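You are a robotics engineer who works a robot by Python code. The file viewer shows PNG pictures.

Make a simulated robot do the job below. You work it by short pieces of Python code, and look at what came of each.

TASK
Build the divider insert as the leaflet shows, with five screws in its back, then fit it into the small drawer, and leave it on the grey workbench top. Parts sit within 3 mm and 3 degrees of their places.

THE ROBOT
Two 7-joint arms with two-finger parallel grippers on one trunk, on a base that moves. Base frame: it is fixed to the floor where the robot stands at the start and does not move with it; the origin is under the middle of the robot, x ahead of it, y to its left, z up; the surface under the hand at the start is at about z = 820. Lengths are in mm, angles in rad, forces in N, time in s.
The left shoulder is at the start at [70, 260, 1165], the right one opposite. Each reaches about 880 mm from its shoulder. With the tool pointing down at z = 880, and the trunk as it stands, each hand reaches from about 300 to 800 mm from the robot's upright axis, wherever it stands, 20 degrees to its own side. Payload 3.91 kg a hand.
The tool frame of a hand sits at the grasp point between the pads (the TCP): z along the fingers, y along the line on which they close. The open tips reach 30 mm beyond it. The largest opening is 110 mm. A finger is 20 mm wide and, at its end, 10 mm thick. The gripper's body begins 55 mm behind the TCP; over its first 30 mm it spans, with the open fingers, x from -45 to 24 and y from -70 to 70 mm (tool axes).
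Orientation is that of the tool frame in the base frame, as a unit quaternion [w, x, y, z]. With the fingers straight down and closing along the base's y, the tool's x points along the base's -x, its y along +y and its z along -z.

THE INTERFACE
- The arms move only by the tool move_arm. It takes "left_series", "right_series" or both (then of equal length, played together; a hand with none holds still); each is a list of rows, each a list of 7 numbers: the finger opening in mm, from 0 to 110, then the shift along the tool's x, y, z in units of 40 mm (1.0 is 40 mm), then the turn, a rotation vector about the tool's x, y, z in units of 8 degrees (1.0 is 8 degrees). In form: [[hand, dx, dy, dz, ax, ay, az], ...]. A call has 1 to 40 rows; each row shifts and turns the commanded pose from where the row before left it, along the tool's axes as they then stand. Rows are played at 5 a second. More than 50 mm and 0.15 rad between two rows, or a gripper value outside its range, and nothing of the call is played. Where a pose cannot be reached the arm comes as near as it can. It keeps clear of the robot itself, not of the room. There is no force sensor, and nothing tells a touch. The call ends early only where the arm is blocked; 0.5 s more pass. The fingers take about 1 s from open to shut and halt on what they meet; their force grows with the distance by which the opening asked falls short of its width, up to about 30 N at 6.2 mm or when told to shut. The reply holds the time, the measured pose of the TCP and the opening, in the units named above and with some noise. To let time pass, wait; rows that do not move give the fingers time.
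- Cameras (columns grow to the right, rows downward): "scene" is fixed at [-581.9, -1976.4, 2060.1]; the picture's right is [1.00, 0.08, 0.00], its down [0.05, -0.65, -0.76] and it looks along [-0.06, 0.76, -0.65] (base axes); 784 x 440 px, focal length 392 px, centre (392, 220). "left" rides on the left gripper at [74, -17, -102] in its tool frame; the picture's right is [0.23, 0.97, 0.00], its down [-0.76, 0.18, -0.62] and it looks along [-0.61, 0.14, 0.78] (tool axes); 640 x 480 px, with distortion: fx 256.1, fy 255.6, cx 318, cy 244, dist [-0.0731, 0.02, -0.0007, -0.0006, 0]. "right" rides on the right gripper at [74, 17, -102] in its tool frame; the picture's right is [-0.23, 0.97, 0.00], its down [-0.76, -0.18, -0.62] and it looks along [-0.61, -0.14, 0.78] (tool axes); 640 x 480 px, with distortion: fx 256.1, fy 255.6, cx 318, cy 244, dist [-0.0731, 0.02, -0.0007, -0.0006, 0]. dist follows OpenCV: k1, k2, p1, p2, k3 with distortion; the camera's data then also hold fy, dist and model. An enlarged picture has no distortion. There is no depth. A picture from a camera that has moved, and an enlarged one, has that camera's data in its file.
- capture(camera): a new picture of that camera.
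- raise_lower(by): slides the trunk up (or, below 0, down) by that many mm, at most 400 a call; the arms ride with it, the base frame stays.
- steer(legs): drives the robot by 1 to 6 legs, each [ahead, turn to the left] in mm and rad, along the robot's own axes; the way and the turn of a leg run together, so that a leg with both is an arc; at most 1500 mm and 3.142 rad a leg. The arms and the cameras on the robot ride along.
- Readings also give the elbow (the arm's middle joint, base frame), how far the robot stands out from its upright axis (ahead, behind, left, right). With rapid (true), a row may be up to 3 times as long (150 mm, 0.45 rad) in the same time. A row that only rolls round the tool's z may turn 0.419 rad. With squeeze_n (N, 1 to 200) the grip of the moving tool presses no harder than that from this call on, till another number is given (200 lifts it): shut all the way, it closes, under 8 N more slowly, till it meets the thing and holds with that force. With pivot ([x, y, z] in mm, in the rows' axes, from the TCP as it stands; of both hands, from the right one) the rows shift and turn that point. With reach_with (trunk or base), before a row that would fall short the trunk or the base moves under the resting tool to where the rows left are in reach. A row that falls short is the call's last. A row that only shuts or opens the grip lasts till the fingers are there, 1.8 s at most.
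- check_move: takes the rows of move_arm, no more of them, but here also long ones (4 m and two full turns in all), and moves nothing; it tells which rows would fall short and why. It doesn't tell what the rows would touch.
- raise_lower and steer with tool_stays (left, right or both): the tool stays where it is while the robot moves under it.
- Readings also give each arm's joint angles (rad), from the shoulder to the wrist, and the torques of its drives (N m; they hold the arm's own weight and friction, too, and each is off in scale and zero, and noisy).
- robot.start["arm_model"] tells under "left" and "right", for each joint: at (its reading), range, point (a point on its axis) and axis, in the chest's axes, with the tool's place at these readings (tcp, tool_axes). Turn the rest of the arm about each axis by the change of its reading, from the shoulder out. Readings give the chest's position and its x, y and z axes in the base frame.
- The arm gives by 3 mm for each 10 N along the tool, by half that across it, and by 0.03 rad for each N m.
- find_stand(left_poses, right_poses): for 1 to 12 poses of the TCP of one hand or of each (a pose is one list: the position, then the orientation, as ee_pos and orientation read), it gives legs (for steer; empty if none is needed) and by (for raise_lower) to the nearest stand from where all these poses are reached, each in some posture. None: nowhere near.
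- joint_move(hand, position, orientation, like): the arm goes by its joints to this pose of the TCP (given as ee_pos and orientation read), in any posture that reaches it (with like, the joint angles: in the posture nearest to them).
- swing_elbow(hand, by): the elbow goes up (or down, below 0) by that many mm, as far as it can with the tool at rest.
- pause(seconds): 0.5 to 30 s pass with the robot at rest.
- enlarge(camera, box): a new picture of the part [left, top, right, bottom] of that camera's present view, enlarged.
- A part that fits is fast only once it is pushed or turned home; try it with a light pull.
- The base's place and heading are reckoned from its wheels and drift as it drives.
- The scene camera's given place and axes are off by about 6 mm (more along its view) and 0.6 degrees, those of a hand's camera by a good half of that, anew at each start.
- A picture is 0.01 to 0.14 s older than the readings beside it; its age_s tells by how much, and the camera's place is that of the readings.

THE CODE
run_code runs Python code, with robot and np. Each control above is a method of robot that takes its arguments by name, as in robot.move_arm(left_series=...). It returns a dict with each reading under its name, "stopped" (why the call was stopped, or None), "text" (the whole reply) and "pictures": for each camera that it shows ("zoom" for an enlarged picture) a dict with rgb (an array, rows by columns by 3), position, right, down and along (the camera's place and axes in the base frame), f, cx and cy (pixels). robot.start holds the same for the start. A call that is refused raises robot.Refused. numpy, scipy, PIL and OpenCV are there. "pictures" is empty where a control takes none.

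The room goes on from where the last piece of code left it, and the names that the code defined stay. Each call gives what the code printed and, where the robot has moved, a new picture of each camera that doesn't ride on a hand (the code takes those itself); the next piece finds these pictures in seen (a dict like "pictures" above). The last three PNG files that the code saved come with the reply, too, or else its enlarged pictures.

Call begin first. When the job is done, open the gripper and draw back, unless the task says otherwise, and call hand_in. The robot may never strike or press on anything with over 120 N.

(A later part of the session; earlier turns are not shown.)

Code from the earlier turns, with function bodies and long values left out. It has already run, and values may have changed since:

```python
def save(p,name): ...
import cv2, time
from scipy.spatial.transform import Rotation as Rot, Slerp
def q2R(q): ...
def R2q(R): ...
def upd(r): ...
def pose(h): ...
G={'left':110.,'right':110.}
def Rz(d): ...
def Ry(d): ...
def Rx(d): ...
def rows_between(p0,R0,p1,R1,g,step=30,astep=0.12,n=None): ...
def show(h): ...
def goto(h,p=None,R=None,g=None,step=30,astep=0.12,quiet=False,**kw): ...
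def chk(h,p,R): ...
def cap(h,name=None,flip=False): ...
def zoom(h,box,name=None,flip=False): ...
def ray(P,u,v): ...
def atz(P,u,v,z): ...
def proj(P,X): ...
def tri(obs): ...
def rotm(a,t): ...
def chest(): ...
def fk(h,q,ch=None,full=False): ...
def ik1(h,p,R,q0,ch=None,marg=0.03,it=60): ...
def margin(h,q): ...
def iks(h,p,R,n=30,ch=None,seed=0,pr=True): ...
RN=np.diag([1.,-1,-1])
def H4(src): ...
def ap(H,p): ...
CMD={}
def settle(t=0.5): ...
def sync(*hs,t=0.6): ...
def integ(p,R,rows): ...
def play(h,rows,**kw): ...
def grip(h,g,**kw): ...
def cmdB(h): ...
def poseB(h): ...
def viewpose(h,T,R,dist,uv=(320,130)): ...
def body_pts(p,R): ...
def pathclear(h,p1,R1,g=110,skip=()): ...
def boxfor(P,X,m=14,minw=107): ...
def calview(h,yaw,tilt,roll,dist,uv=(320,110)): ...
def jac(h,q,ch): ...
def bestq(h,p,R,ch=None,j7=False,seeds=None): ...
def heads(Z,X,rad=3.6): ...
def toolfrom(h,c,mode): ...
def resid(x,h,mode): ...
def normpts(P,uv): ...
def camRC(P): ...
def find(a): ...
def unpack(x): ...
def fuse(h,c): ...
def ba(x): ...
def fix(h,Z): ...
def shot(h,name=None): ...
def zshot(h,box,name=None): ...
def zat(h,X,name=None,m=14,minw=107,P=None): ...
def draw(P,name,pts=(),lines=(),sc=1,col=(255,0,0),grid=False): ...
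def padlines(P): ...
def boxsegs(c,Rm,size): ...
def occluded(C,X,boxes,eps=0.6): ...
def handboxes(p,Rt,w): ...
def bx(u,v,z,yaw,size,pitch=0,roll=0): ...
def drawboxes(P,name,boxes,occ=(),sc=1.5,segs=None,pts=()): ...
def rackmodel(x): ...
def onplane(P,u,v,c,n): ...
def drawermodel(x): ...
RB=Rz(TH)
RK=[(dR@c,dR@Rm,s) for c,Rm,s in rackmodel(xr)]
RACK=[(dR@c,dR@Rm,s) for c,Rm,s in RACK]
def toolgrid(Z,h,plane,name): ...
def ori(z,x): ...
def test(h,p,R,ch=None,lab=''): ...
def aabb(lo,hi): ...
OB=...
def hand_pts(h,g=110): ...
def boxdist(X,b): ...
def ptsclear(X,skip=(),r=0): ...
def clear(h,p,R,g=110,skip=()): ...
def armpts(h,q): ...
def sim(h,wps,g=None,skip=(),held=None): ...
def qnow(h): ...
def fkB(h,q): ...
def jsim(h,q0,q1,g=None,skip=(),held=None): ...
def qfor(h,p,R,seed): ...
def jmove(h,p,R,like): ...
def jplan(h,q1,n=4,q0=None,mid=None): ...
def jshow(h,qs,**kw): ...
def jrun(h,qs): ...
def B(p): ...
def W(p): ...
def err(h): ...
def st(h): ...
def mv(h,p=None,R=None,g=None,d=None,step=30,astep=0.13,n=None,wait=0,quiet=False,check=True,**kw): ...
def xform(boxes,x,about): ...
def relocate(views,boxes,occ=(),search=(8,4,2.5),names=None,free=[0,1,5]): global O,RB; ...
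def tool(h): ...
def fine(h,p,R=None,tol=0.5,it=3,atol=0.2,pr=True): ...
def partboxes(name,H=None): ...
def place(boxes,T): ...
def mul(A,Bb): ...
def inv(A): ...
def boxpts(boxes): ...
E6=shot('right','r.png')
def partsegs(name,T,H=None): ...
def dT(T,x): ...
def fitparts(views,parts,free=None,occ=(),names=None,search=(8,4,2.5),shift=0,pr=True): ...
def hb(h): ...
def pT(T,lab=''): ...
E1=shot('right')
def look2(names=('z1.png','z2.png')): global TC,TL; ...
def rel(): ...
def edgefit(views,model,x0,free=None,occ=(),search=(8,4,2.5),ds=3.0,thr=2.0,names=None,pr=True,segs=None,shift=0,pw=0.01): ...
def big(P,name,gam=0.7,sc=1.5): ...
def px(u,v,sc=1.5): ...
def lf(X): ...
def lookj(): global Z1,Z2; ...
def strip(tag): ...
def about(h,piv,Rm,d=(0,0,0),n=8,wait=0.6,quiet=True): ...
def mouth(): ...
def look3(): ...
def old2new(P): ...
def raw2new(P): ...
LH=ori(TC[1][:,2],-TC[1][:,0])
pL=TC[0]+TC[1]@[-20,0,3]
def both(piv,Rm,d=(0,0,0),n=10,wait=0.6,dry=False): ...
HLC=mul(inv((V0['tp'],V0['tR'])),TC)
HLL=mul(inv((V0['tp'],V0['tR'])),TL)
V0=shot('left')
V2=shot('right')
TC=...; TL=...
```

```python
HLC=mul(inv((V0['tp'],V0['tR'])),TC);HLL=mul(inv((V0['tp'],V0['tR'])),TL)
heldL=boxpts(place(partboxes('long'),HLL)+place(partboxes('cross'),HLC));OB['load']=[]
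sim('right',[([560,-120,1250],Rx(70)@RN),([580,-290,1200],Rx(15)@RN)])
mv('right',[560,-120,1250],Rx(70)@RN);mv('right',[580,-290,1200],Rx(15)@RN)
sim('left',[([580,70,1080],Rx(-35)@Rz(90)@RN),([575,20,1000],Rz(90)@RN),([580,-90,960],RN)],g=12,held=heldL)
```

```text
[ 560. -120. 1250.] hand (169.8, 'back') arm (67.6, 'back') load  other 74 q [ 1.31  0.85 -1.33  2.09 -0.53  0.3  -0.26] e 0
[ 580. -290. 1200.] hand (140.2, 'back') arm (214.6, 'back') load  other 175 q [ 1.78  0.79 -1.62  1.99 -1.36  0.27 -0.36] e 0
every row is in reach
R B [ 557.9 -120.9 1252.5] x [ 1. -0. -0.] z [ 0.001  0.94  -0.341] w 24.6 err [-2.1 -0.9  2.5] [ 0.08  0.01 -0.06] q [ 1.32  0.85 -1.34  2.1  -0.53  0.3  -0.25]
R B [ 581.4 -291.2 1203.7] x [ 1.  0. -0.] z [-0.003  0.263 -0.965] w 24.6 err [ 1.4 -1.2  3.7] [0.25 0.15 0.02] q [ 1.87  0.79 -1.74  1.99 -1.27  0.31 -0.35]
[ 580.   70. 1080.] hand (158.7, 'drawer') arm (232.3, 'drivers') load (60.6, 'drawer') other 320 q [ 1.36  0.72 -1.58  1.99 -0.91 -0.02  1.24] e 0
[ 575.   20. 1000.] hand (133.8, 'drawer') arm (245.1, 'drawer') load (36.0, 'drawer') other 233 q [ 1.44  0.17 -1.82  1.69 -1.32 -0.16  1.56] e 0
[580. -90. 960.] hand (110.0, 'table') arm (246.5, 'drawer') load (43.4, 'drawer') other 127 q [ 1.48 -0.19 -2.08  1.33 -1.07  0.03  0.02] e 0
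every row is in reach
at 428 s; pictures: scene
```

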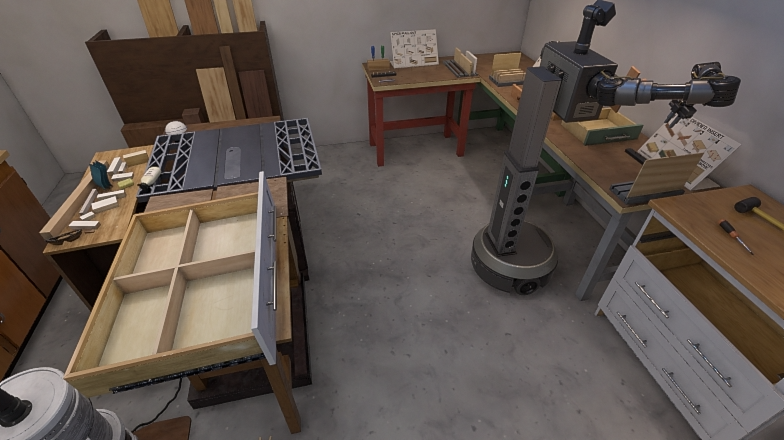

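```python
mv('left',[580,70,1080],Rx(-35)@Rz(90)@RN,step=15,astep=0.06)
mv('left',[575,20,1000],Rz(90)@RN,step=15,astep=0.06)
mv('left',[580,-90,960],RN,step=15,astep=0.07)
mv('left',[580,-90,900],RN,step=12,wait=0.6)
OB['load']=place(partboxes('long'),mul(cmdB('left'),HLL))+place(partboxes('cross'),mul(cmdB('left'),HLC))
Rq=Rz(55)@Ry(-35)@RN;pq=np.array([470,-235,1060.]);sim('right',[(pq,Rq)],g=110)
```

```text
L B [ 578.6   69.6 1079.6] x [-0.01  0.82 -0.57] z [-0.002 -0.572 -0.82 ] w 11.7 err [-1.4 -0.4 -0.4] [0.1  0.32 0.22] q [ 1.35  0.72 -1.57  2.   -0.92 -0.02  1.24]
L B [ 574.2   20.4 1000.2] x [-0.  1.  0.] z [ 0.002  0.001 -1.   ] w 11.7 err [-0.8  0.4  0.2] [ 0.07 -0.09  0.02] q [ 1.48  0.16 -1.91  1.7  -1.23 -0.13  1.58]
L B [577.9 -90.  959. ] x [1. 0. 0.] z [ 0.002 -0.    -1.   ] w 11.7 err [-2.1  0.  -1. ] [-0.02 -0.11  0.18] q [ 1.51 -0.21 -2.15  1.35 -1.    0.06  0.07]
L B [578.5 -90.6 898.9] x [1. 0. 0.] z [ 0.002 -0.    -1.   ] w 11.7 err [-1.5 -0.6 -1.1] [-0.02 -0.11  0.18] q [ 1.36 -0.22 -2.15  1.18 -1.01 -0.01 -0.06]
[ 470. -235. 1060.] hand (92.2, 'back') arm (102.4, 'back') load  other 63 q [ 1.72  0.82 -2.47  2.41 -0.21 -0.58 -1.56] e 0.041
every row is in reach
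at 442 s; pictures: scene
```

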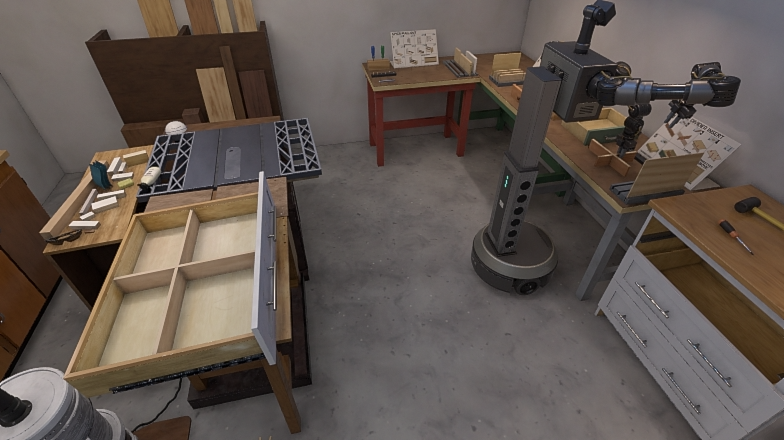

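```python
Rq=Rz(70)@Ry(-40)@RN;pq=np.array([490,-255,1070.]);sim('right',[(pq,Rq)],g=110)
mv('right',pq,Rq,g=110,wait=1)
V0=shot('left');TC=mul((V0['tp'],V0['tR']),HLC);TL=mul((V0['tp'],V0['tR']),HLL)
def look4():
    V0=shot('left');V2=shot('right');V3=zat('right',boxpts(place(partboxes('long'),TL)+place(partboxes('cross'),TC)),P=V2,m=10)
    V0['occ']=hb('right');V2['occ']=V3['occ']=hb('left');return [V0,V2,V3]
Vs=look4()
TL,TC=fitparts(Vs,[('long',TL),('cross',TC)],free=[0,1,2,3,4,5,6,7,8,9,10,11],names=['z1.png',None,'z2.png'],shift=1.5,search=(12,8,4,2.5));T=rel();pT(TL);pT(TC)
```

```text
[ 490. -255. 1070.] hand (73.3, 'back') arm (90.0, 'back') load  other 68 q [ 1.33  1.1  -1.78  2.32 -0.61 -0.23 -1.86] e 0
every row is in reach
R B [ 490.2 -255.3 1073.4] x [0.26 0.72 0.64] z [ 0.219  0.606 -0.765] w 110.0 err [ 0.2 -0.3  3.4] [0.15 0.06 0.04] q [ 1.36  1.11 -1.77  2.34 -0.63 -0.22 -1.84]
fit [-2.35  1.19 -0.2  -1.4  -1.35  3.77  0.71 -0.42 -1.9   0.11  0.47  0.19] n 765 med px 0.19 [[-0.2, -0.2, -0.1], [0.2, 0.2, 0.1]]
slot mouth in long frame [31.22 -0.35 -0.31] rot [-0.25 -1.57 -0.92]
 [531.98 -59.43 900.  ] rot zyx [ -89.84   -1.46 -179.66]
 [557.42 -90.45 900.85] rot zyx [-179.58   -0.59  179.88]
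at 445 s; pictures: scene, z1.png, z2.png
```

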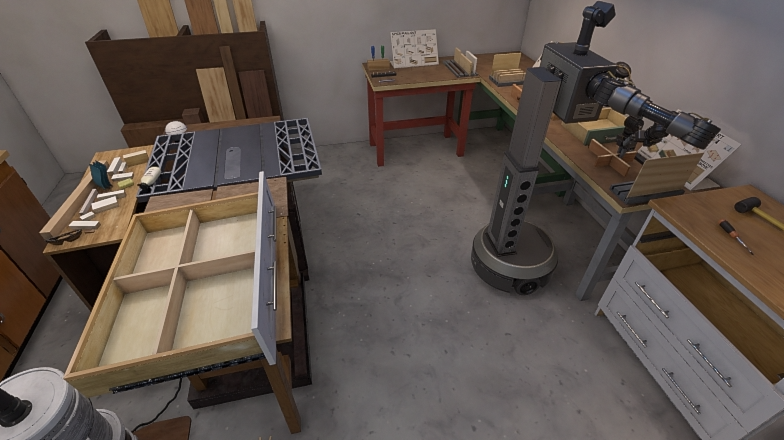

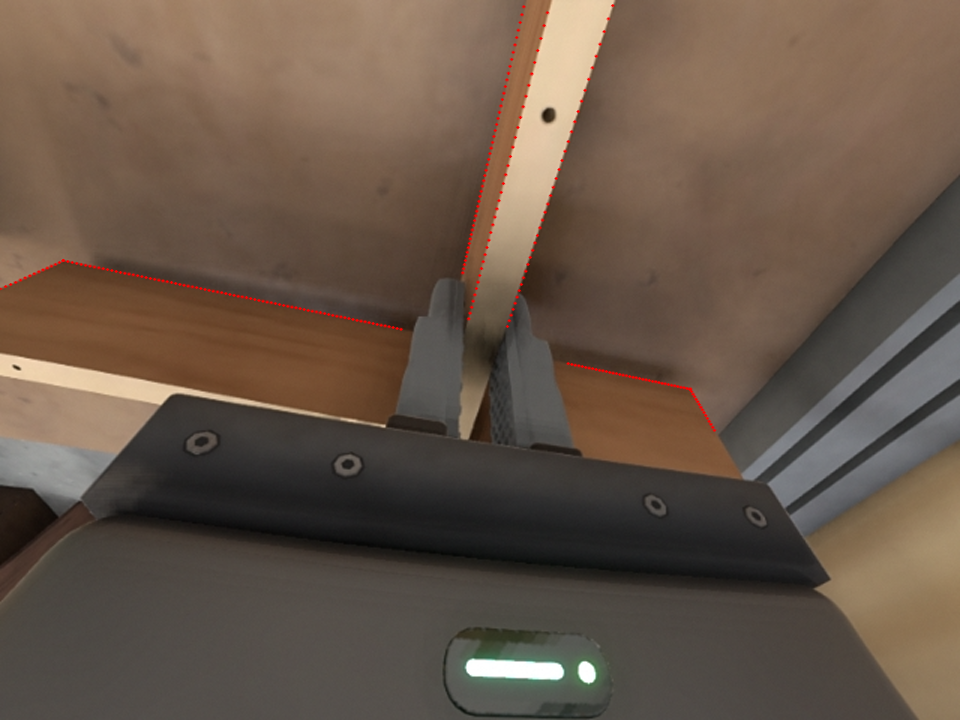

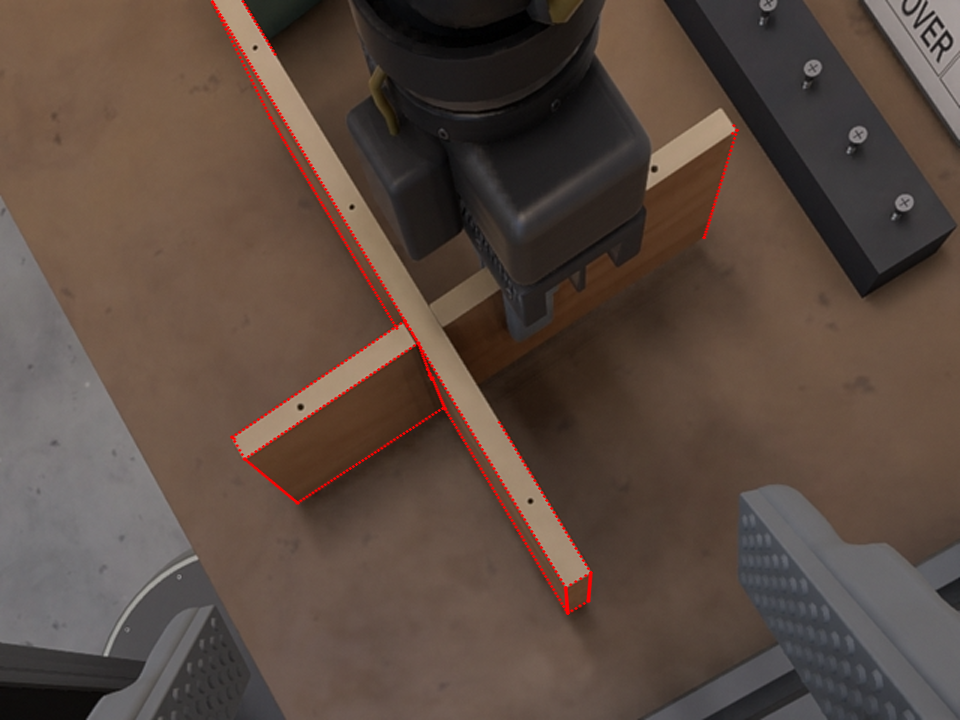

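```python
mv('left',d=[0,0,-17],step=1.7,wait=0.8)
TL=(np.r_[TL[0][:2],885],Rz(-89.84)@Rx(180));TC=(np.r_[TC[0][:2],885],Rz(-179.6)@Rx(180))
Vs=look4()
TL,TC=fitparts(Vs,[('long',TL),('cross',TC)],free=[0,1,5,6,7,11],names=[None,None,'z2.png'],shift=1.5);T=rel();pT(TL);pT(TC)
play('left',[[g,0,0,0,0,0,0] for g in (8,11,13,15,18,24,30,36,36)]);settle()
mv('left',d=[0,0,70],step=12)
mv('left',[560,0,1040],Ry(-10)@RN,g=110,wait=1)
Vs=look4()
TL,TC=fitparts(Vs,[('long',TL),('cross',TC)],free=[0,1,5,6,7,11],names=['z1.png',None,'z2.png'],shift=1.5);T=rel();pT(TL);pT(TC)
```

```text
L B [577.8 -88.8 883. ] x [ 1.    0.01 -0.  ] z [-0.001  0.004 -1.   ] w 11.7 err [-2.2  1.2  0. ] [0.24 0.08 0.3 ] q [ 1.31 -0.21 -2.1   1.13 -1.04 -0.04 -0.12]
fit [-0.19 -0.11  0.    0.    0.    0.19 -0.71  1.07  0.    0.    0.   -0.25] n 1007 med px 0.23 [[0.0, -0.1, -0.3], [-0.0, 0.1, -0.1]]
slot mouth in long frame [29.9   0.26  0.  ] rot [0.2 0.  0. ]
 [531.79 -59.55 885.  ] rot zyx [-89.65   0.   180.  ]
 [556.71 -89.38 885.  ] rot zyx [-179.85    0.   -180.  ]
L B [576.5 -90.4 954.1] x [ 1.    0.   -0.01] z [-0.006  0.001 -1.   ] w 35.4 err [-3.5 -0.4  1.1] [0.05 0.34 0.07] q [ 1.44 -0.17 -2.    1.32 -1.15 -0.03 -0.02]
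L B [ 558.4    1.2 1040.7] x [0.99 0.   0.17] z [ 0.171 -0.001 -0.985] w 110.1 err [-1.6  1.2  0.7] [-0.1   0.15  0.13] q [ 1.67  0.06 -2.    1.92 -1.19 -0.22  0.31]
fit [-0.49 -0.07  0.    0.    0.    0.03 -0.39 -0.25  0.    0.    0.   -0.05] n 1819 med px 0.21 [[-0.1, 0.1, -0.0], [0.1, -0.1, -0.2]]
slot mouth in long frame [30.05  0.18  0.  ] rot [0.28 0.   0.  ]
 [531.3  -59.62 885.  ] rot zyx [-89.62   0.   180.  ]
 [556.32 -89.63 885.  ] rot zyx [-179.91    0.   -180.  ]
at 456 s; pictures: scene, z1.png, z2.png
```

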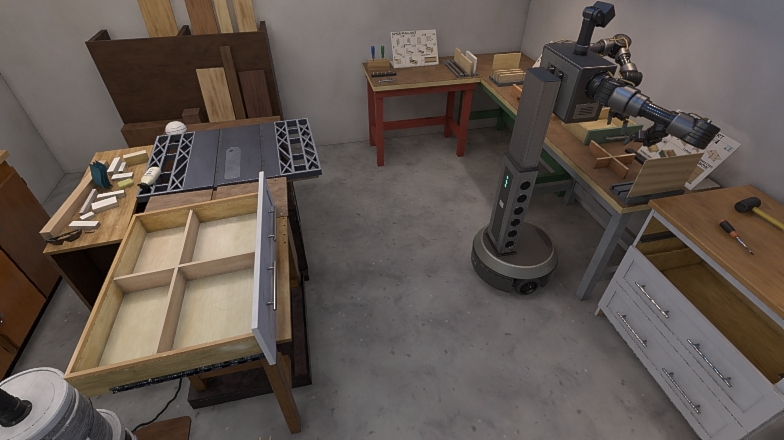

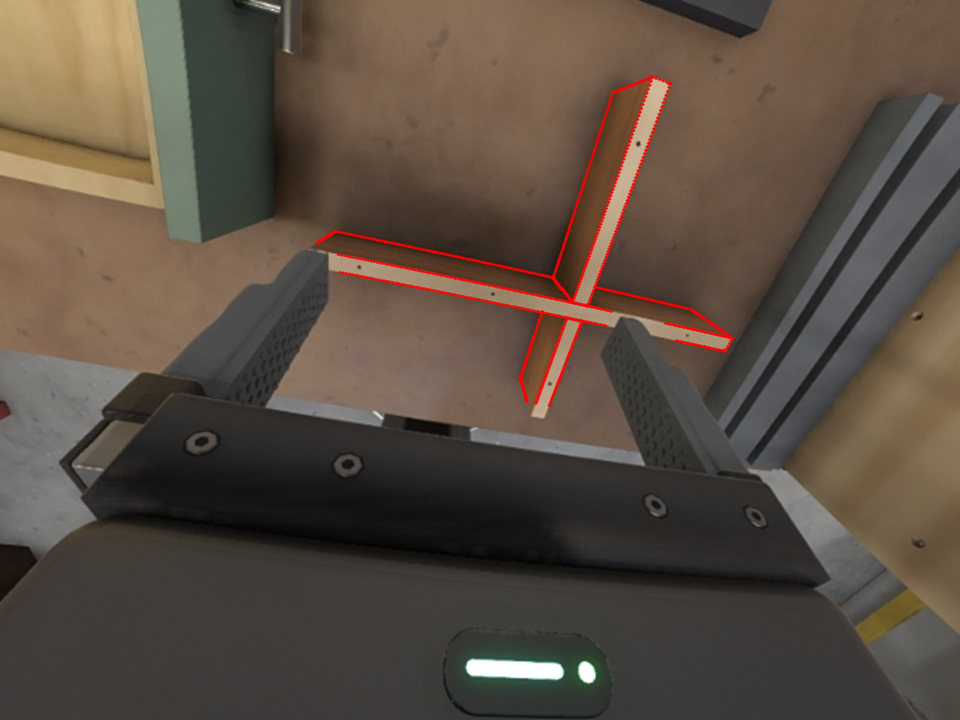

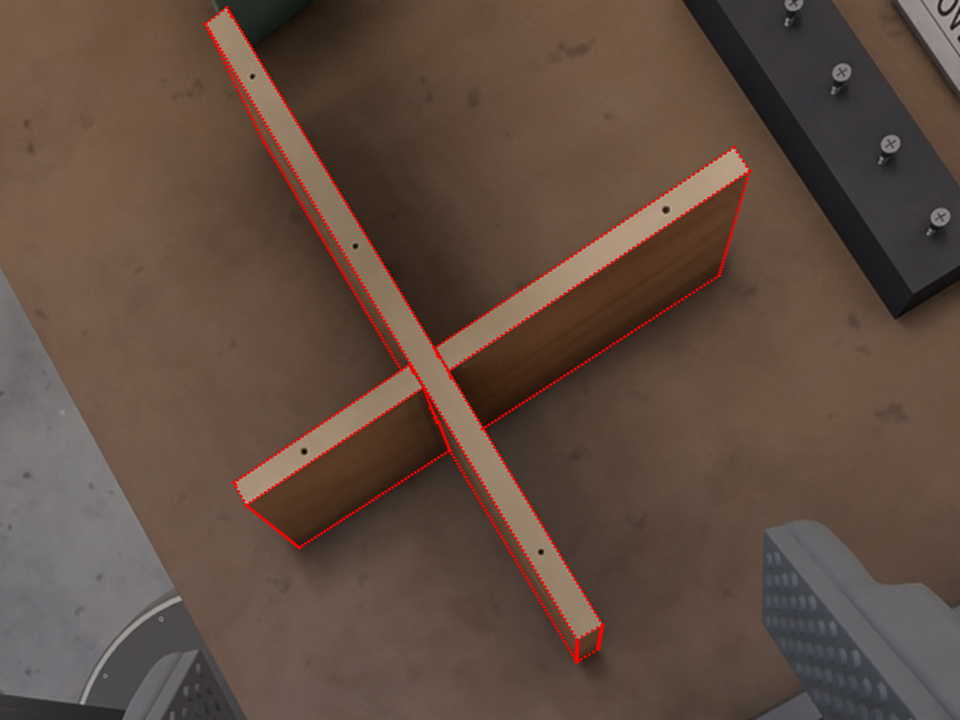

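```python
HOL=np.array([[125,25,0],[-35,25,0],[-130,25,0],[30,90,0],[30,-90,0.]])
TI=(np.array([556.3,-59.6,885]),Rz(-89.75)@Rx(180))
def darkspot(Z,X,rad=1.4):
    g=cv2.GaussianBlur(cv2.cvtColor(Z['rgb'],cv2.COLOR_RGB2GRAY).astype(np.float32),(0,0),0.7)
    u,v=proj(Z,X)[0];rp=rad*Z['f']/((X-Z['position'])@Z['along']);w=int(rp*2.6+2);x0,y0=int(round(u))-w,int(round(v))-w
    sub=g[y0:y0+2*w+1,x0:x0+2*w+1];bg=np.median(sub);wt=np.clip((bg-sub)/(bg-sub.min())-0.35,0,0.35);n,lab=cv2.connectedComponents((wt>0).astype(np.uint8));wt*=lab==lab.ravel()[sub.argmin()]
    yy,xx=np.mgrid[:2*w+1,:2*w+1];return np.array([x0+(wt*xx).sum()/wt.sum(),y0+(wt*yy).sum()/wt.sum()]),2*np.sqrt((wt>0.15).sum()/np.pi)/rp*rad
def rigid2(A,Bq):
    a,b=A[:,:2]-A[:,:2].mean(0),Bq[:,:2]-Bq[:,:2].mean(0);th=np.degrees(np.arctan2((a[:,0]*b[:,1]-a[:,1]*b[:,0]).sum(),(a*b).sum()));Rm=Rz(th)
    t=Bq.mean(0)-Rm@A.mean(0);return t,th,Bq-(A@Rm.T+t)
HN=HOL@(Rz(-90)@Rx(180)).T
PH={}
for h in ('left','right'):
    P=shot(h);out=[]
    for X in TI[0]+HOL@TI[1].T:
        Z=zat(h,[X],P=P);uv,dia=darkspot(Z,X);out.append(atz(Z,*uv,885));print(h,out[-1].round(2),round(dia,1))
    PH[h]=np.array(out);t,th,e=rigid2(HN,PH[h]);print(t,th,'\n',e[:,:2].round(2).tolist())
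big(Z,'z1.png')
```

```text
left [ 531.81 -184.99  885.  ] 2.4
left [530.79 -24.88 885.  ] 2.5
left [530.18  70.06 885.  ] 2.5
left [466.41 -90.   885.  ] 2.6
left [646.   -89.56 885.  ] 3.1
[556.018 -59.795 885.   ] 0.29719065536816497 
 [[0.15, -0.06], [-0.05, 0.05], [-0.16, -0.02], [0.23, 0.26], [-0.17, -0.23]]
right [ 532.12 -184.95  885.  ] 2.5
right [531.01 -25.08 885.  ] 2.4
right [530.39  69.67 885.  ] 2.4
right [466.52 -90.55 885.  ] 2.8
right [646.15 -90.12 885.  ] 2.9
[556.22 -60.13 885.  ] 0.29189728053585456 
 [[0.27, 0.31], [-0.03, 0.17], [-0.17, -0.07], [0.15, 0.04], [-0.22, -0.45]]
at 456 s; pictures: z1.png
```

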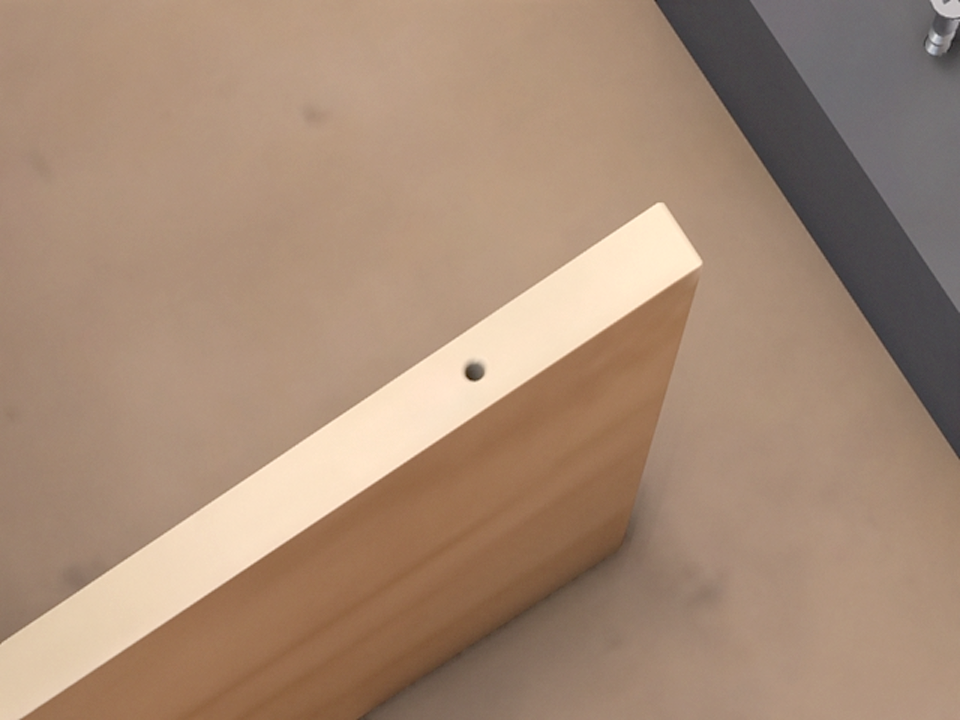

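```python
TI=(np.array([556.1,-60.0,885]),Rz(-89.71)@Rx(180))
OB['load']=[];OB['long']=place(partboxes('long'),TL);OB['cross']=place(partboxes('cross'),TC)
mv('left',[600,250,1120],Rz(-45)@Ry(-45)@RN)
c,Rm,sz=RK[3];TB=(c+Rm@[0,-2.5,-2],np.c_[Rm[:,0],Rm[:,2],-Rm[:,1]]);pT(TB)
GB=(np.array([-8,110,-2.5]),np.c_[[1,0,0],[0,0,1],[0,-1,0.]])  # tool in the back's frame
pk=mul(TB,GB);pp=mul(TI,GB);print(pk,pp)
heldB=boxpts(place(partboxes('back'),inv(GB)))
def aroundI(yaw,z,c=(556,-60)): return mul((np.array([*c,z]),Rz(yaw)@TI[1]),GB)
wps=[([530,-330,1150],Rz(30)@Ry(-15)@RN),(pk[0]+[0,0,70],pk[1]),pk,(pk[0]+[0,0,110],pk[1]),(pk[0]+[0,80,110],Rx(25)@pk[1]),(np.array([555,-230,1080]),Rx(60)@RN),aroundI(90,1000),aroundI(60,990),aroundI(30,970),aroundI(0,950),aroundI(0,885),(pp[0]+[-65,0,0],pp[1])]
sim('right',wps[:3],g=30)
sv=OB['back'];OB['back']=[]
sim('right',wps,g=5,held=heldB);OB['back']=sv
```

```text
L B [ 598.9  249.5 1120.9] x [ 0.5  -0.5   0.71] z [ 0.499 -0.5   -0.708] w 110.1 err [-1.1 -0.5  0.9] [ 0.08 -0.03 -0.1 ] q [ 1.54  1.27 -1.89  2.23 -0.49 -0.28 -1.6 ]
 [ 561.03 -416.08  952.1 ] rot zyx [ 0.01  0.   90.98]
(array([ 553.029, -415.459, 1062.127]), array([[ 1.   ,  0.   , -0.   ],
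       [ 0.   , -1.   ,  0.017],
       [ 0.   , -0.017, -1.   ]])) (array([446.061, -52.557, 887.5  ]), array([[ 0.005, -0.   ,  1.   ],
       [-1.   , -0.   ,  0.005],
       [ 0.   , -1.   , -0.   ]]))
[ 530. -330. 1150.] hand (73.3, 'back') arm (100.5, 'back') load  other 424 q [ 1.8   0.92 -1.81  2.35 -1.26 -0.14 -0.72] e 0
[ 553. -415. 1132.] hand (28.1, 'back') arm (190.1, 'back') load  other 482 q [ 1.82  0.94 -1.92  2.01 -1.37  0.08 -0.56] e 0
[ 553. -415. 1062.] hand (21.7, 'back') arm (120.0, 'back') load  other 545 q [ 1.67  0.92 -1.96  1.94 -1.24 -0.05 -0.61] e 0
every row is in reach
[ 530. -330. 1150.] hand (164.3, 'chest') arm (198.2, 'chest') load (-19.1, 'table') other 426 q [ 1.8   0.92 -1.81  2.35 -1.26 -0.14 -0.72] e 0
[ 553. -415. 1132.] hand (116.6, 'chest') arm (279.7, 'chest') load (29.8, 'rack') other 482 q [ 1.82  0.94 -1.92  2.01 -1.37  0.08 -0.56] e 0
[ 553. -415. 1062.] hand (53.1, 'chest') arm (210.4, 'chest') load (-14.1, 'rack') other 545 q [ 1.67  0.92 -1.96  1.94 -1.24 -0.05 -0.61] e 0
[ 553. -415. 1172.] hand (60.6, 'chest') arm (219.4, 'chest') load (-16.4, 'rack') other 545 q [ 1.98  0.92 -1.99  2.03 -1.37  0.18 -0.54] e 0
[ 553. -335. 1172.] hand (156.8, 'chest') arm (300.6, 'chest') load (58.6, 'chest') other 497 q [ 1.85  1.02 -1.88  2.04 -1.05  0.34 -0.52] e 0
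[ 555. -230. 1080.] hand (148.2, 'chest') arm (141.3, 'chest') load (67.5, 'long') other 383 q [ 1.33  0.98 -1.83  1.89 -0.38  0.44 -0.66] e 0
[ 549. -170. 1002.] hand (53.4, 'chest') arm (16.4, 'chest') load (77.8, 'long') other 337 q [ 0.86  0.75 -1.71  1.5   0.1   0.86 -0.74] e 0
[ 495. -152.  992.] hand (56.7, 'long') arm (10.4, 'chest') load (86.0, 'drawer') other 329 q [ 0.5   0.83 -1.63  1.86  0.48  0.27 -0.92] e 0
[ 457. -109.  972.] hand (51.2, 'cross') arm (21.9, 'chest') load (49.1, 'drawer') other 310 q [ 0.12  0.54 -1.55  1.9   0.97  0.01 -1.32] e 0
[446. -53. 952.] hand (38.3, 'cross') arm (112.2, 'table') load (44.1, 'drawer') other 282 q [-0.1   0.04 -1.4   1.54  1.36  0.11 -1.51] e 0
[446. -53. 888.] hand (12.5, 'table') arm (69.2, 'table') load (-0.0, 'long') other 285 q [-0.12 -0.03 -1.32  1.2   1.33  0.21 -1.25] e 0
[381. -53. 888.] hand (12.5, 'table') arm (73.6, 'table') load (-0.0, 'long') other 318 q [-0.25 -0.03 -1.32  1.23  1.37  0.33 -1.27] e 0
every row is in reach
at 458 s; pictures: scene
```

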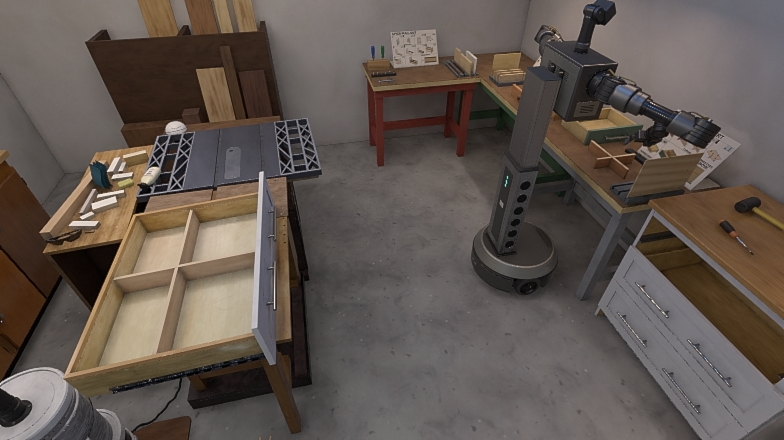

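```python
mv('right',[530,-330,1160],Rz(30)@Ry(-15)@RN,g=36)
mv('right',pk[0]+[0,0,70],pk[1],wait=1)
V2=shot('right');V0=shot('left');V1=zat('left',boxpts(place(partboxes('back'),TB)),P=V0,m=8);V0['occ']=V1['occ']=hb('right')
TB=fitparts([V1,V2],[('back',TB)],free=[0,1,2,3,5],occ=RACK+OB['long']+OB['cross'],names=['z1.png','z2.png'],shift=1.5)[0];pT(TB)
```

```text
R B [ 528.5 -331.5 1161.9] x [0.84 0.48 0.26] z [ 0.226  0.131 -0.965] w 36.4 err [-1.5 -1.5  1.9] [ 0.11 -0.14  0.02] q [ 1.83  0.93 -1.82  2.35 -1.26 -0.12 -0.73]
R B [ 551.1 -415.6 1132.5] x [ 1. -0. -0.] z [-0.001  0.018 -1.   ] w 36.4 err [-2.  -0.1  0.4] [ 0.08  0.07 -0.16] q [ 1.9   0.92 -2.02  2.02 -1.31  0.11 -0.55]
fit [-0.39  0.85  0.58  0.37  0.   -0.09] n 136 med px 0.07 [[-0.0, -0.0, -0.0], [0.0, 0.0, 0.0]]
 [ 560.64 -415.24  952.68] rot zyx [-0.08  0.   91.35]
at 462 s; pictures: scene, z1.png, z2.png
```

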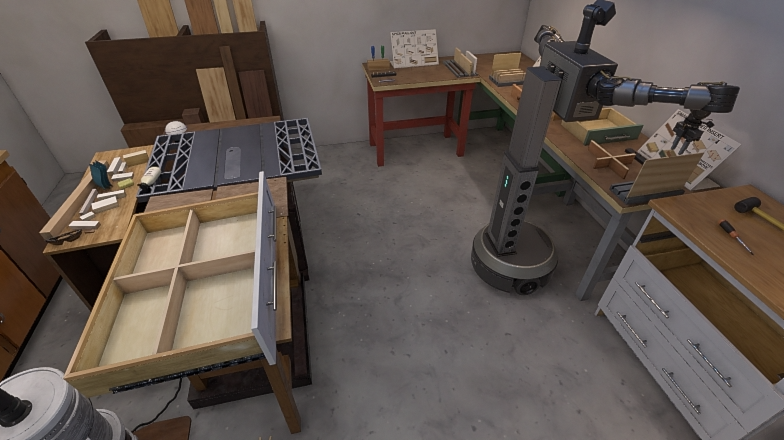

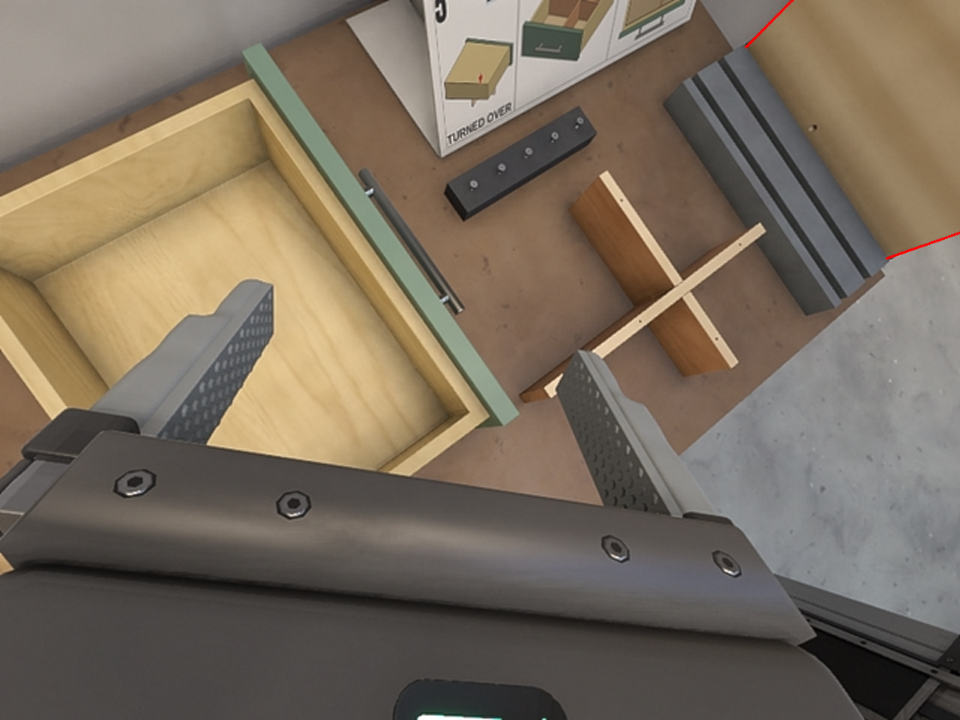

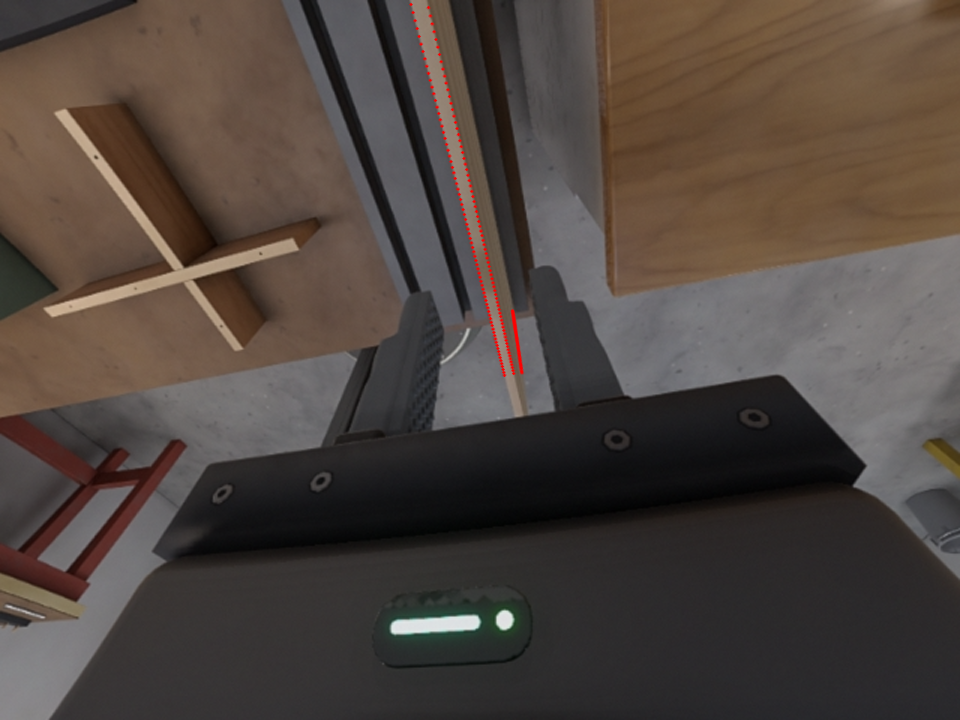

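```python
print('chest corner',tri([(V2,*px(620,284)),(E1,*px(0,0)) ])[0] if False else tri([(V2,*px(620,284)),(E6,520,172)]))
pg=np.array([553,-414.7,1062.5]);Rg=Rx(0.7)@RN
fine('right',pg+[0,0,60],Rg,tol=0.7,it=2)
mv('right',d=[0,0.7,-60],step=10,wait=0.5)
grip('right',0);settle();st('right')
mv('right',d=[0,-0.4,35],step=6);mv('right',d=[0,0,75],step=15,wait=0.5)
OB['back']=[];HRB=inv(GB)
V2=shot('right');drawboxes(V2,'r.png',place(partboxes('back'),mul((V2['tp'],V2['tR']),HRB)))
wps=[(pk[0]+[0,80,110],Rx(25)@pk[1]),(np.array([555,-220,1110]),Rx(60)@RN),aroundI(90,1070,(556,-30)),aroundI(55,1060,(556,-30)),aroundI(30,1030,(560,-40))]
sim('right',wps,g=5,held=heldB)
```

```text
chest corner (array([ 452.408, -506.789,  930.149]), [6.96, 6.96])
fine right 2 [-0.46 -0.53 -0.64] [ 0.24  0.24 -0.39]
R B [ 554.2 -413.8 1061.5] x [1.   0.01 0.01] z [ 0.005  0.007 -1.   ] w 36.4 err [-0.8 -0.4  0.8] [-0.05 -0.13  0.22] q [ 1.74  0.89 -2.06  1.96 -1.19 -0.03 -0.59]
R B [ 554.4 -413.6 1061.3] x [1.   0.01 0.01] z [ 0.005  0.009 -1.   ] w 4.7 err [-0.6 -0.2  0.6] [ 0.06 -0.14  0.09] q [ 1.74  0.89 -2.06  1.96 -1.19 -0.03 -0.58]
R B [ 554.2 -412.3 1098.1] x [1.   0.01 0.  ] z [ 0.003  0.01  -1.   ] w 4.7 err [-0.8  1.5  2.4] [ 0.07 -0.03  0.09] q [ 1.83  0.9  -2.06  1.99 -1.24  0.03 -0.56]
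R B [ 552.8 -415.3 1174.1] x [1. 0. 0.] z [ 0.003  0.008 -1.   ] w 4.7 err [-2.2 -1.4  3.4] [-0.04 -0.01 -0.03] q [ 2.04  0.9  -2.07  2.04 -1.32  0.2  -0.52]
[ 553. -335. 1172.] hand (155.9, 'chest') arm (300.6, 'chest') load (58.1, 'chest') other 497 q [ 1.91  1.01 -1.95  2.05 -1.01  0.36 -0.5 ] e 0
[ 555. -220. 1110.] hand (175.6, 'chest') arm (172.9, 'chest') load (74.8, 'long') other 372 q [ 1.43  0.98 -1.87  1.96 -0.36  0.42 -0.57] e 0
[ 549. -140. 1072.] hand (104.4, 'chest') arm (75.6, 'chest') load (111.2, 'long') other 295 q [ 1.    0.79 -1.76  1.74  0.13  0.67 -0.63] e 0
[ 487. -116. 1062.] hand (108.6, 'chest') arm (59.3, 'chest') load (139.1, 'drawer') other 282 q [ 0.59  0.81 -1.73  2.15  0.6  -0.05 -1.02] e 0
[ 461.  -89. 1032.] hand (96.5, 'cross') arm (60.5, 'chest') load (108.2, 'drawer') other 272 q [ 0.22  0.51 -1.64  2.11  1.06 -0.17 -1.5 ] e 0
every row is in reach
at 472 s; pictures: scene, r.png
```

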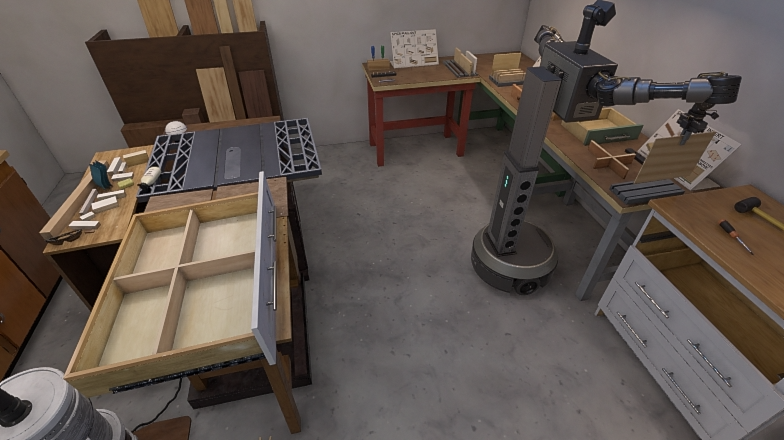

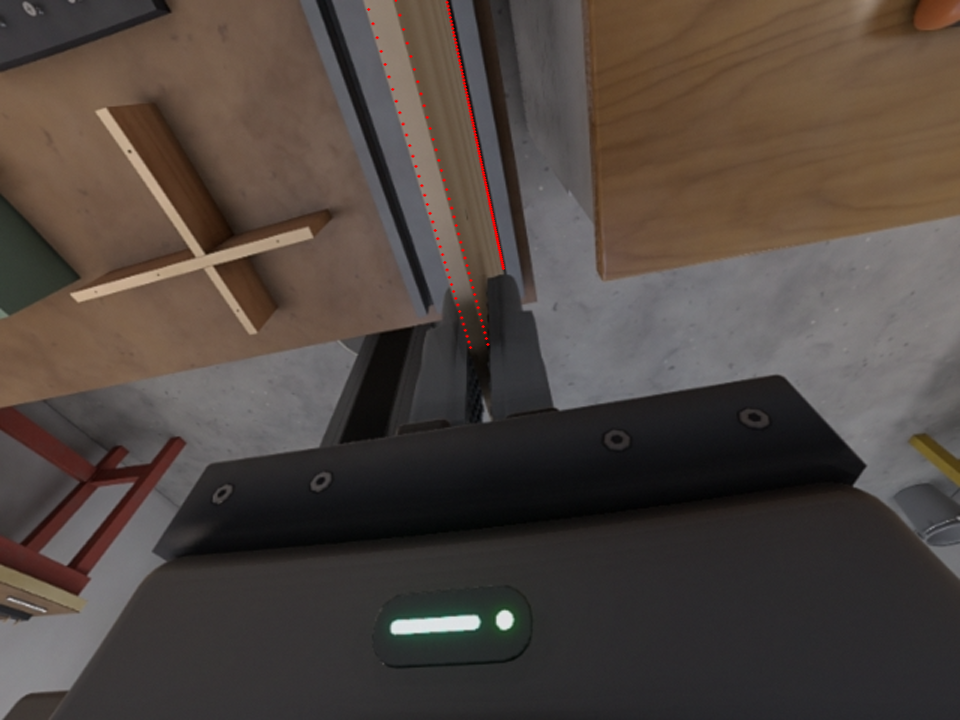

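```python
OB['chest']=[aabb([425,-1500,0],[1000,-485,950])]
for p_,R_ in wps: mv('right',p_,R_,step=15,astep=0.06)
settle()
V2=shot('right');drawboxes(V2,'r.png',place(partboxes('back'),mul((V2['tp'],V2['tR']),HRB)))
```

```text
R B [ 552.1 -335.9 1174. ] x [1. 0. 0.] z [ 0.001  0.435 -0.9  ] w 4.7 err [-0.9 -0.4  1.9] [-0.18 -0.18  0.23] q [ 1.92  1.01 -1.95  2.05 -1.02  0.36 -0.51]
R B [ 552.3 -220.  1111.9] x [1. 0. 0.] z [-0.     0.862 -0.507] w 4.7 err [-2.7 -0.   1.9] [-0.46 -0.14  0.09] q [ 1.43  0.98 -1.87  1.96 -0.38  0.42 -0.58]
R B [ 548.1 -141.6 1074.7] x [ 1.    0.01 -0.  ] z [-0.009  1.     0.   ] w 4.7 err [-0.4 -1.6  2.2] [0.02 0.16 0.21] q [ 1.01  0.8  -1.77  1.74  0.14  0.67 -0.62]
R B [ 487.1 -116.9 1064.6] x [ 0.83 -0.56  0.  ] z [0.565 0.825 0.003] w 4.7 err [ 0.3 -1.1  2.1] [ 0.11 -0.14  0.32] q [ 0.6   0.81 -1.75  2.14  0.61 -0.04 -1.02]
R B [ 459.5  -88.7 1034. ] x [ 0.51 -0.86  0.  ] z [0.861 0.509 0.002] w 4.7 err [-1.5 -0.1  1.5] [ 0.01 -0.11  0.29] q [ 0.23  0.52 -1.66  2.11  1.07 -0.16 -1.49]
at 484 s; pictures: scene, r.png
```

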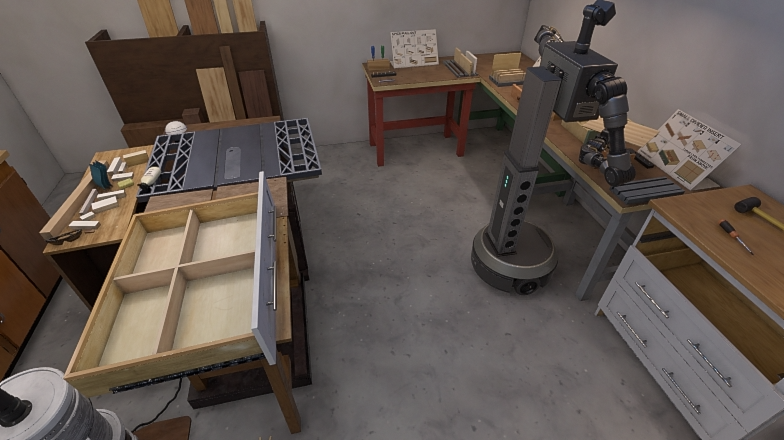

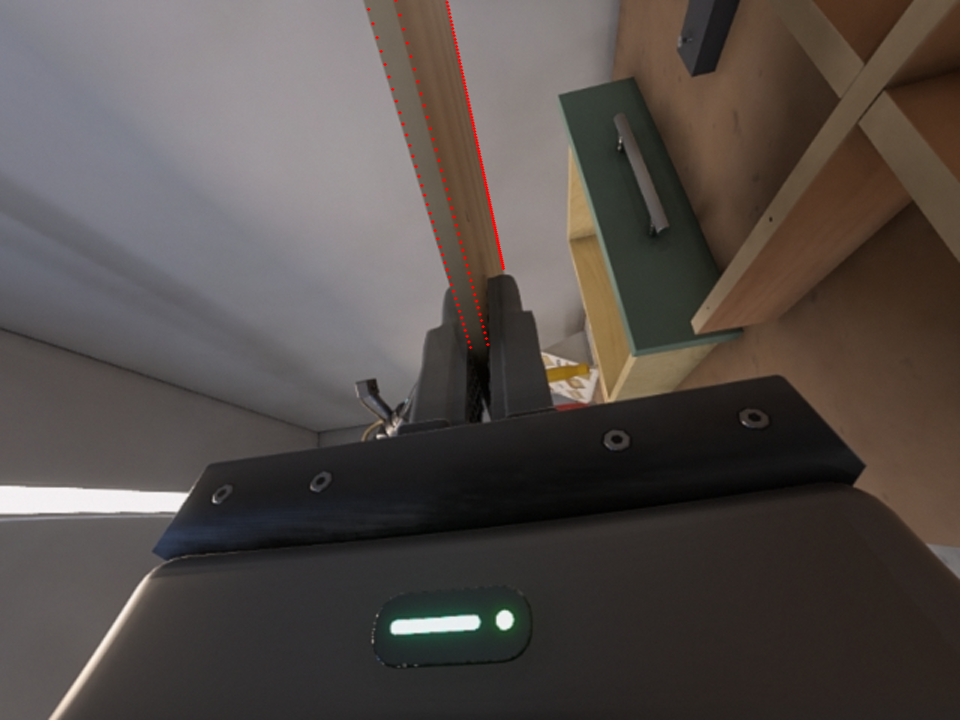

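```python
mv('left',[600,230,1190],Rz(-45)@Ry(-45)@RN)
upd(robot.raise_lower(by=-75));sync();st('left');st('right')
sim('right',[aroundI(10,945),aroundI(0,930),aroundI(0,885),(pp[0]+[-65,0,0],pp[1])],g=5,held=heldB)
sim('left',[([540,-20,1080],Ry(-22)@RN)])
```

```text
L B [ 597.8  232.1 1190.2] x [ 0.5  -0.5   0.71] z [ 0.501 -0.498 -0.708] w 110.1 err [-2.2  2.1  0.2] [ 0.15 -0.02  0.07] q [ 1.72  1.25 -1.79  2.33 -0.72 -0.24 -1.35]
L B [ 596.5  232.3 1114.7] x [ 0.5  -0.5   0.71] z [ 0.503 -0.498 -0.707] w 110.1 err [0. 0. 0.] [0. 0. 0.] q [ 1.74  1.25 -1.82  2.32 -0.71 -0.24 -1.35]
R B [460.  -87.6 958.3] x [ 0.51 -0.86  0.  ] z [0.861 0.509 0.002] w 4.7 err [0. 0. 0.] [0. 0. 0.] q [ 0.23  0.52 -1.66  2.1   1.07 -0.16 -1.48]
[446. -72. 948.] hand (31.4, 'cross') arm (97.9, 'table') load (29.2, 'drawer') other 278 q [ 0.02  0.24 -1.57  1.97  1.36 -0.06 -1.72] e 0
[446. -53. 932.] hand (36.9, 'cross') arm (98.3, 'table') load (38.5, 'drawer') other 274 q [-0.1   0.06 -1.42  1.79  1.37  0.06 -1.73] e 0
[446. -53. 888.] hand (12.5, 'table') arm (69.1, 'table') load (-0.0, 'long') other 276 q [-0.11  0.05 -1.39  1.6   1.35  0.1  -1.56] e 0
[381. -53. 888.] hand (12.5, 'table') arm (73.6, 'table') load (-0.0, 'long') other 301 q [-0.25  0.06 -1.42  1.64  1.37  0.24 -1.59] e 0
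every row is in reach
[ 540.  -20. 1080.] hand (139.9, 'drawer') arm (278.2, 'drivers') load  other 95 q [ 2.29 -0.27 -2.32  2.18 -0.71 -0.13  0.72] e 0
every row is in reach
at 487 s; pictures: scene
```

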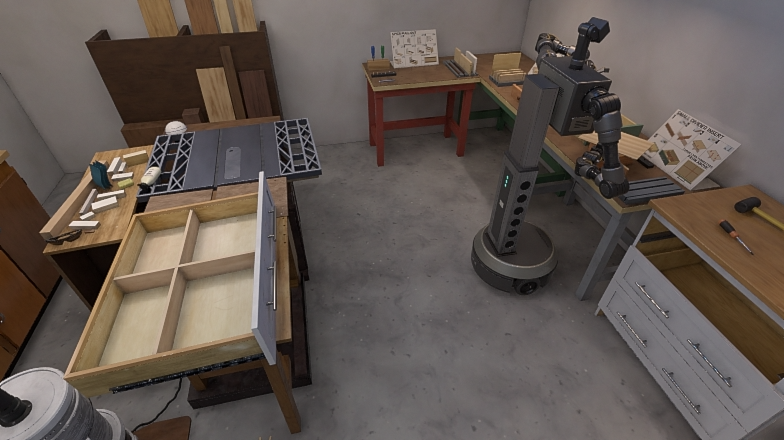

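```python
for p_,R_ in [aroundI(10,945),aroundI(0,930),aroundI(0,900)]: mv('right',p_,R_,step=10,astep=0.05)
mv('left',[560,-20,1060],Ry(-22)@RN,wait=1)
V2=shot('right');TB=mul((V2['tp'],V2['tR']),HRB);V0=shot('left');V0['occ']=hb('right')
TB=fitparts([V0,V2],[('back',TB)],occ=OB['long']+OB['cross'],names=['z1.png','z2.png'],shift=1.5)[0];pT(TB);pT(mul((V2['tp'],V2['tR']),HRB))
```

```text
R B [444.7 -72.9 948.2] x [ 0.17 -0.98 -0.  ] z [0.985 0.175 0.001] w 4.7 err [-1.6 -1.1  0.7] [ 0.05 -0.06 -0.24] q [-0.08  0.23 -1.42  1.99  1.2  -0.02 -1.76]
R B [445.5 -53.7 933.9] x [ 0. -1.  0.] z [1.    0.001 0.002] w 4.7 err [-0.5 -1.2  1.4] [-0.13 -0.1  -0.22] q [-0.22  0.04 -1.26  1.83  1.18  0.12 -1.79]
R B [445.7 -52.6 902.1] x [ 0. -1.  0.] z [1.    0.001 0.   ] w 4.7 err [-0.2 -0.  -0.4] [ 0.   -0.   -0.22] q [-0.22  0.03 -1.23  1.71  1.17  0.17 -1.68]
L B [ 559.8  -21.6 1059.4] x [ 0.93 -0.    0.37] z [ 0.373 -0.001 -0.928] w 110.1 err [-0.2 -1.6 -0.6] [-0.01  0.09 -0.08] q [ 1.93 -0.06 -2.    2.08 -1.22 -0.22  0.57]
fit [-1.09  1.14 -0.46  0.07  0.4   0.21] n 246 med px 0.06 [[-0.0, 0.0, -0.0], [0.0, 0.0, 0.0]]
 [554.29 -60.37 899.85] rot zyx [-89.66   0.16 179.62]
 [555.38 -61.52 900.31] rot zyx [ -89.87    0.09 -179.99]
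at 495 s; pictures: scene, z1.png, z2.png
```

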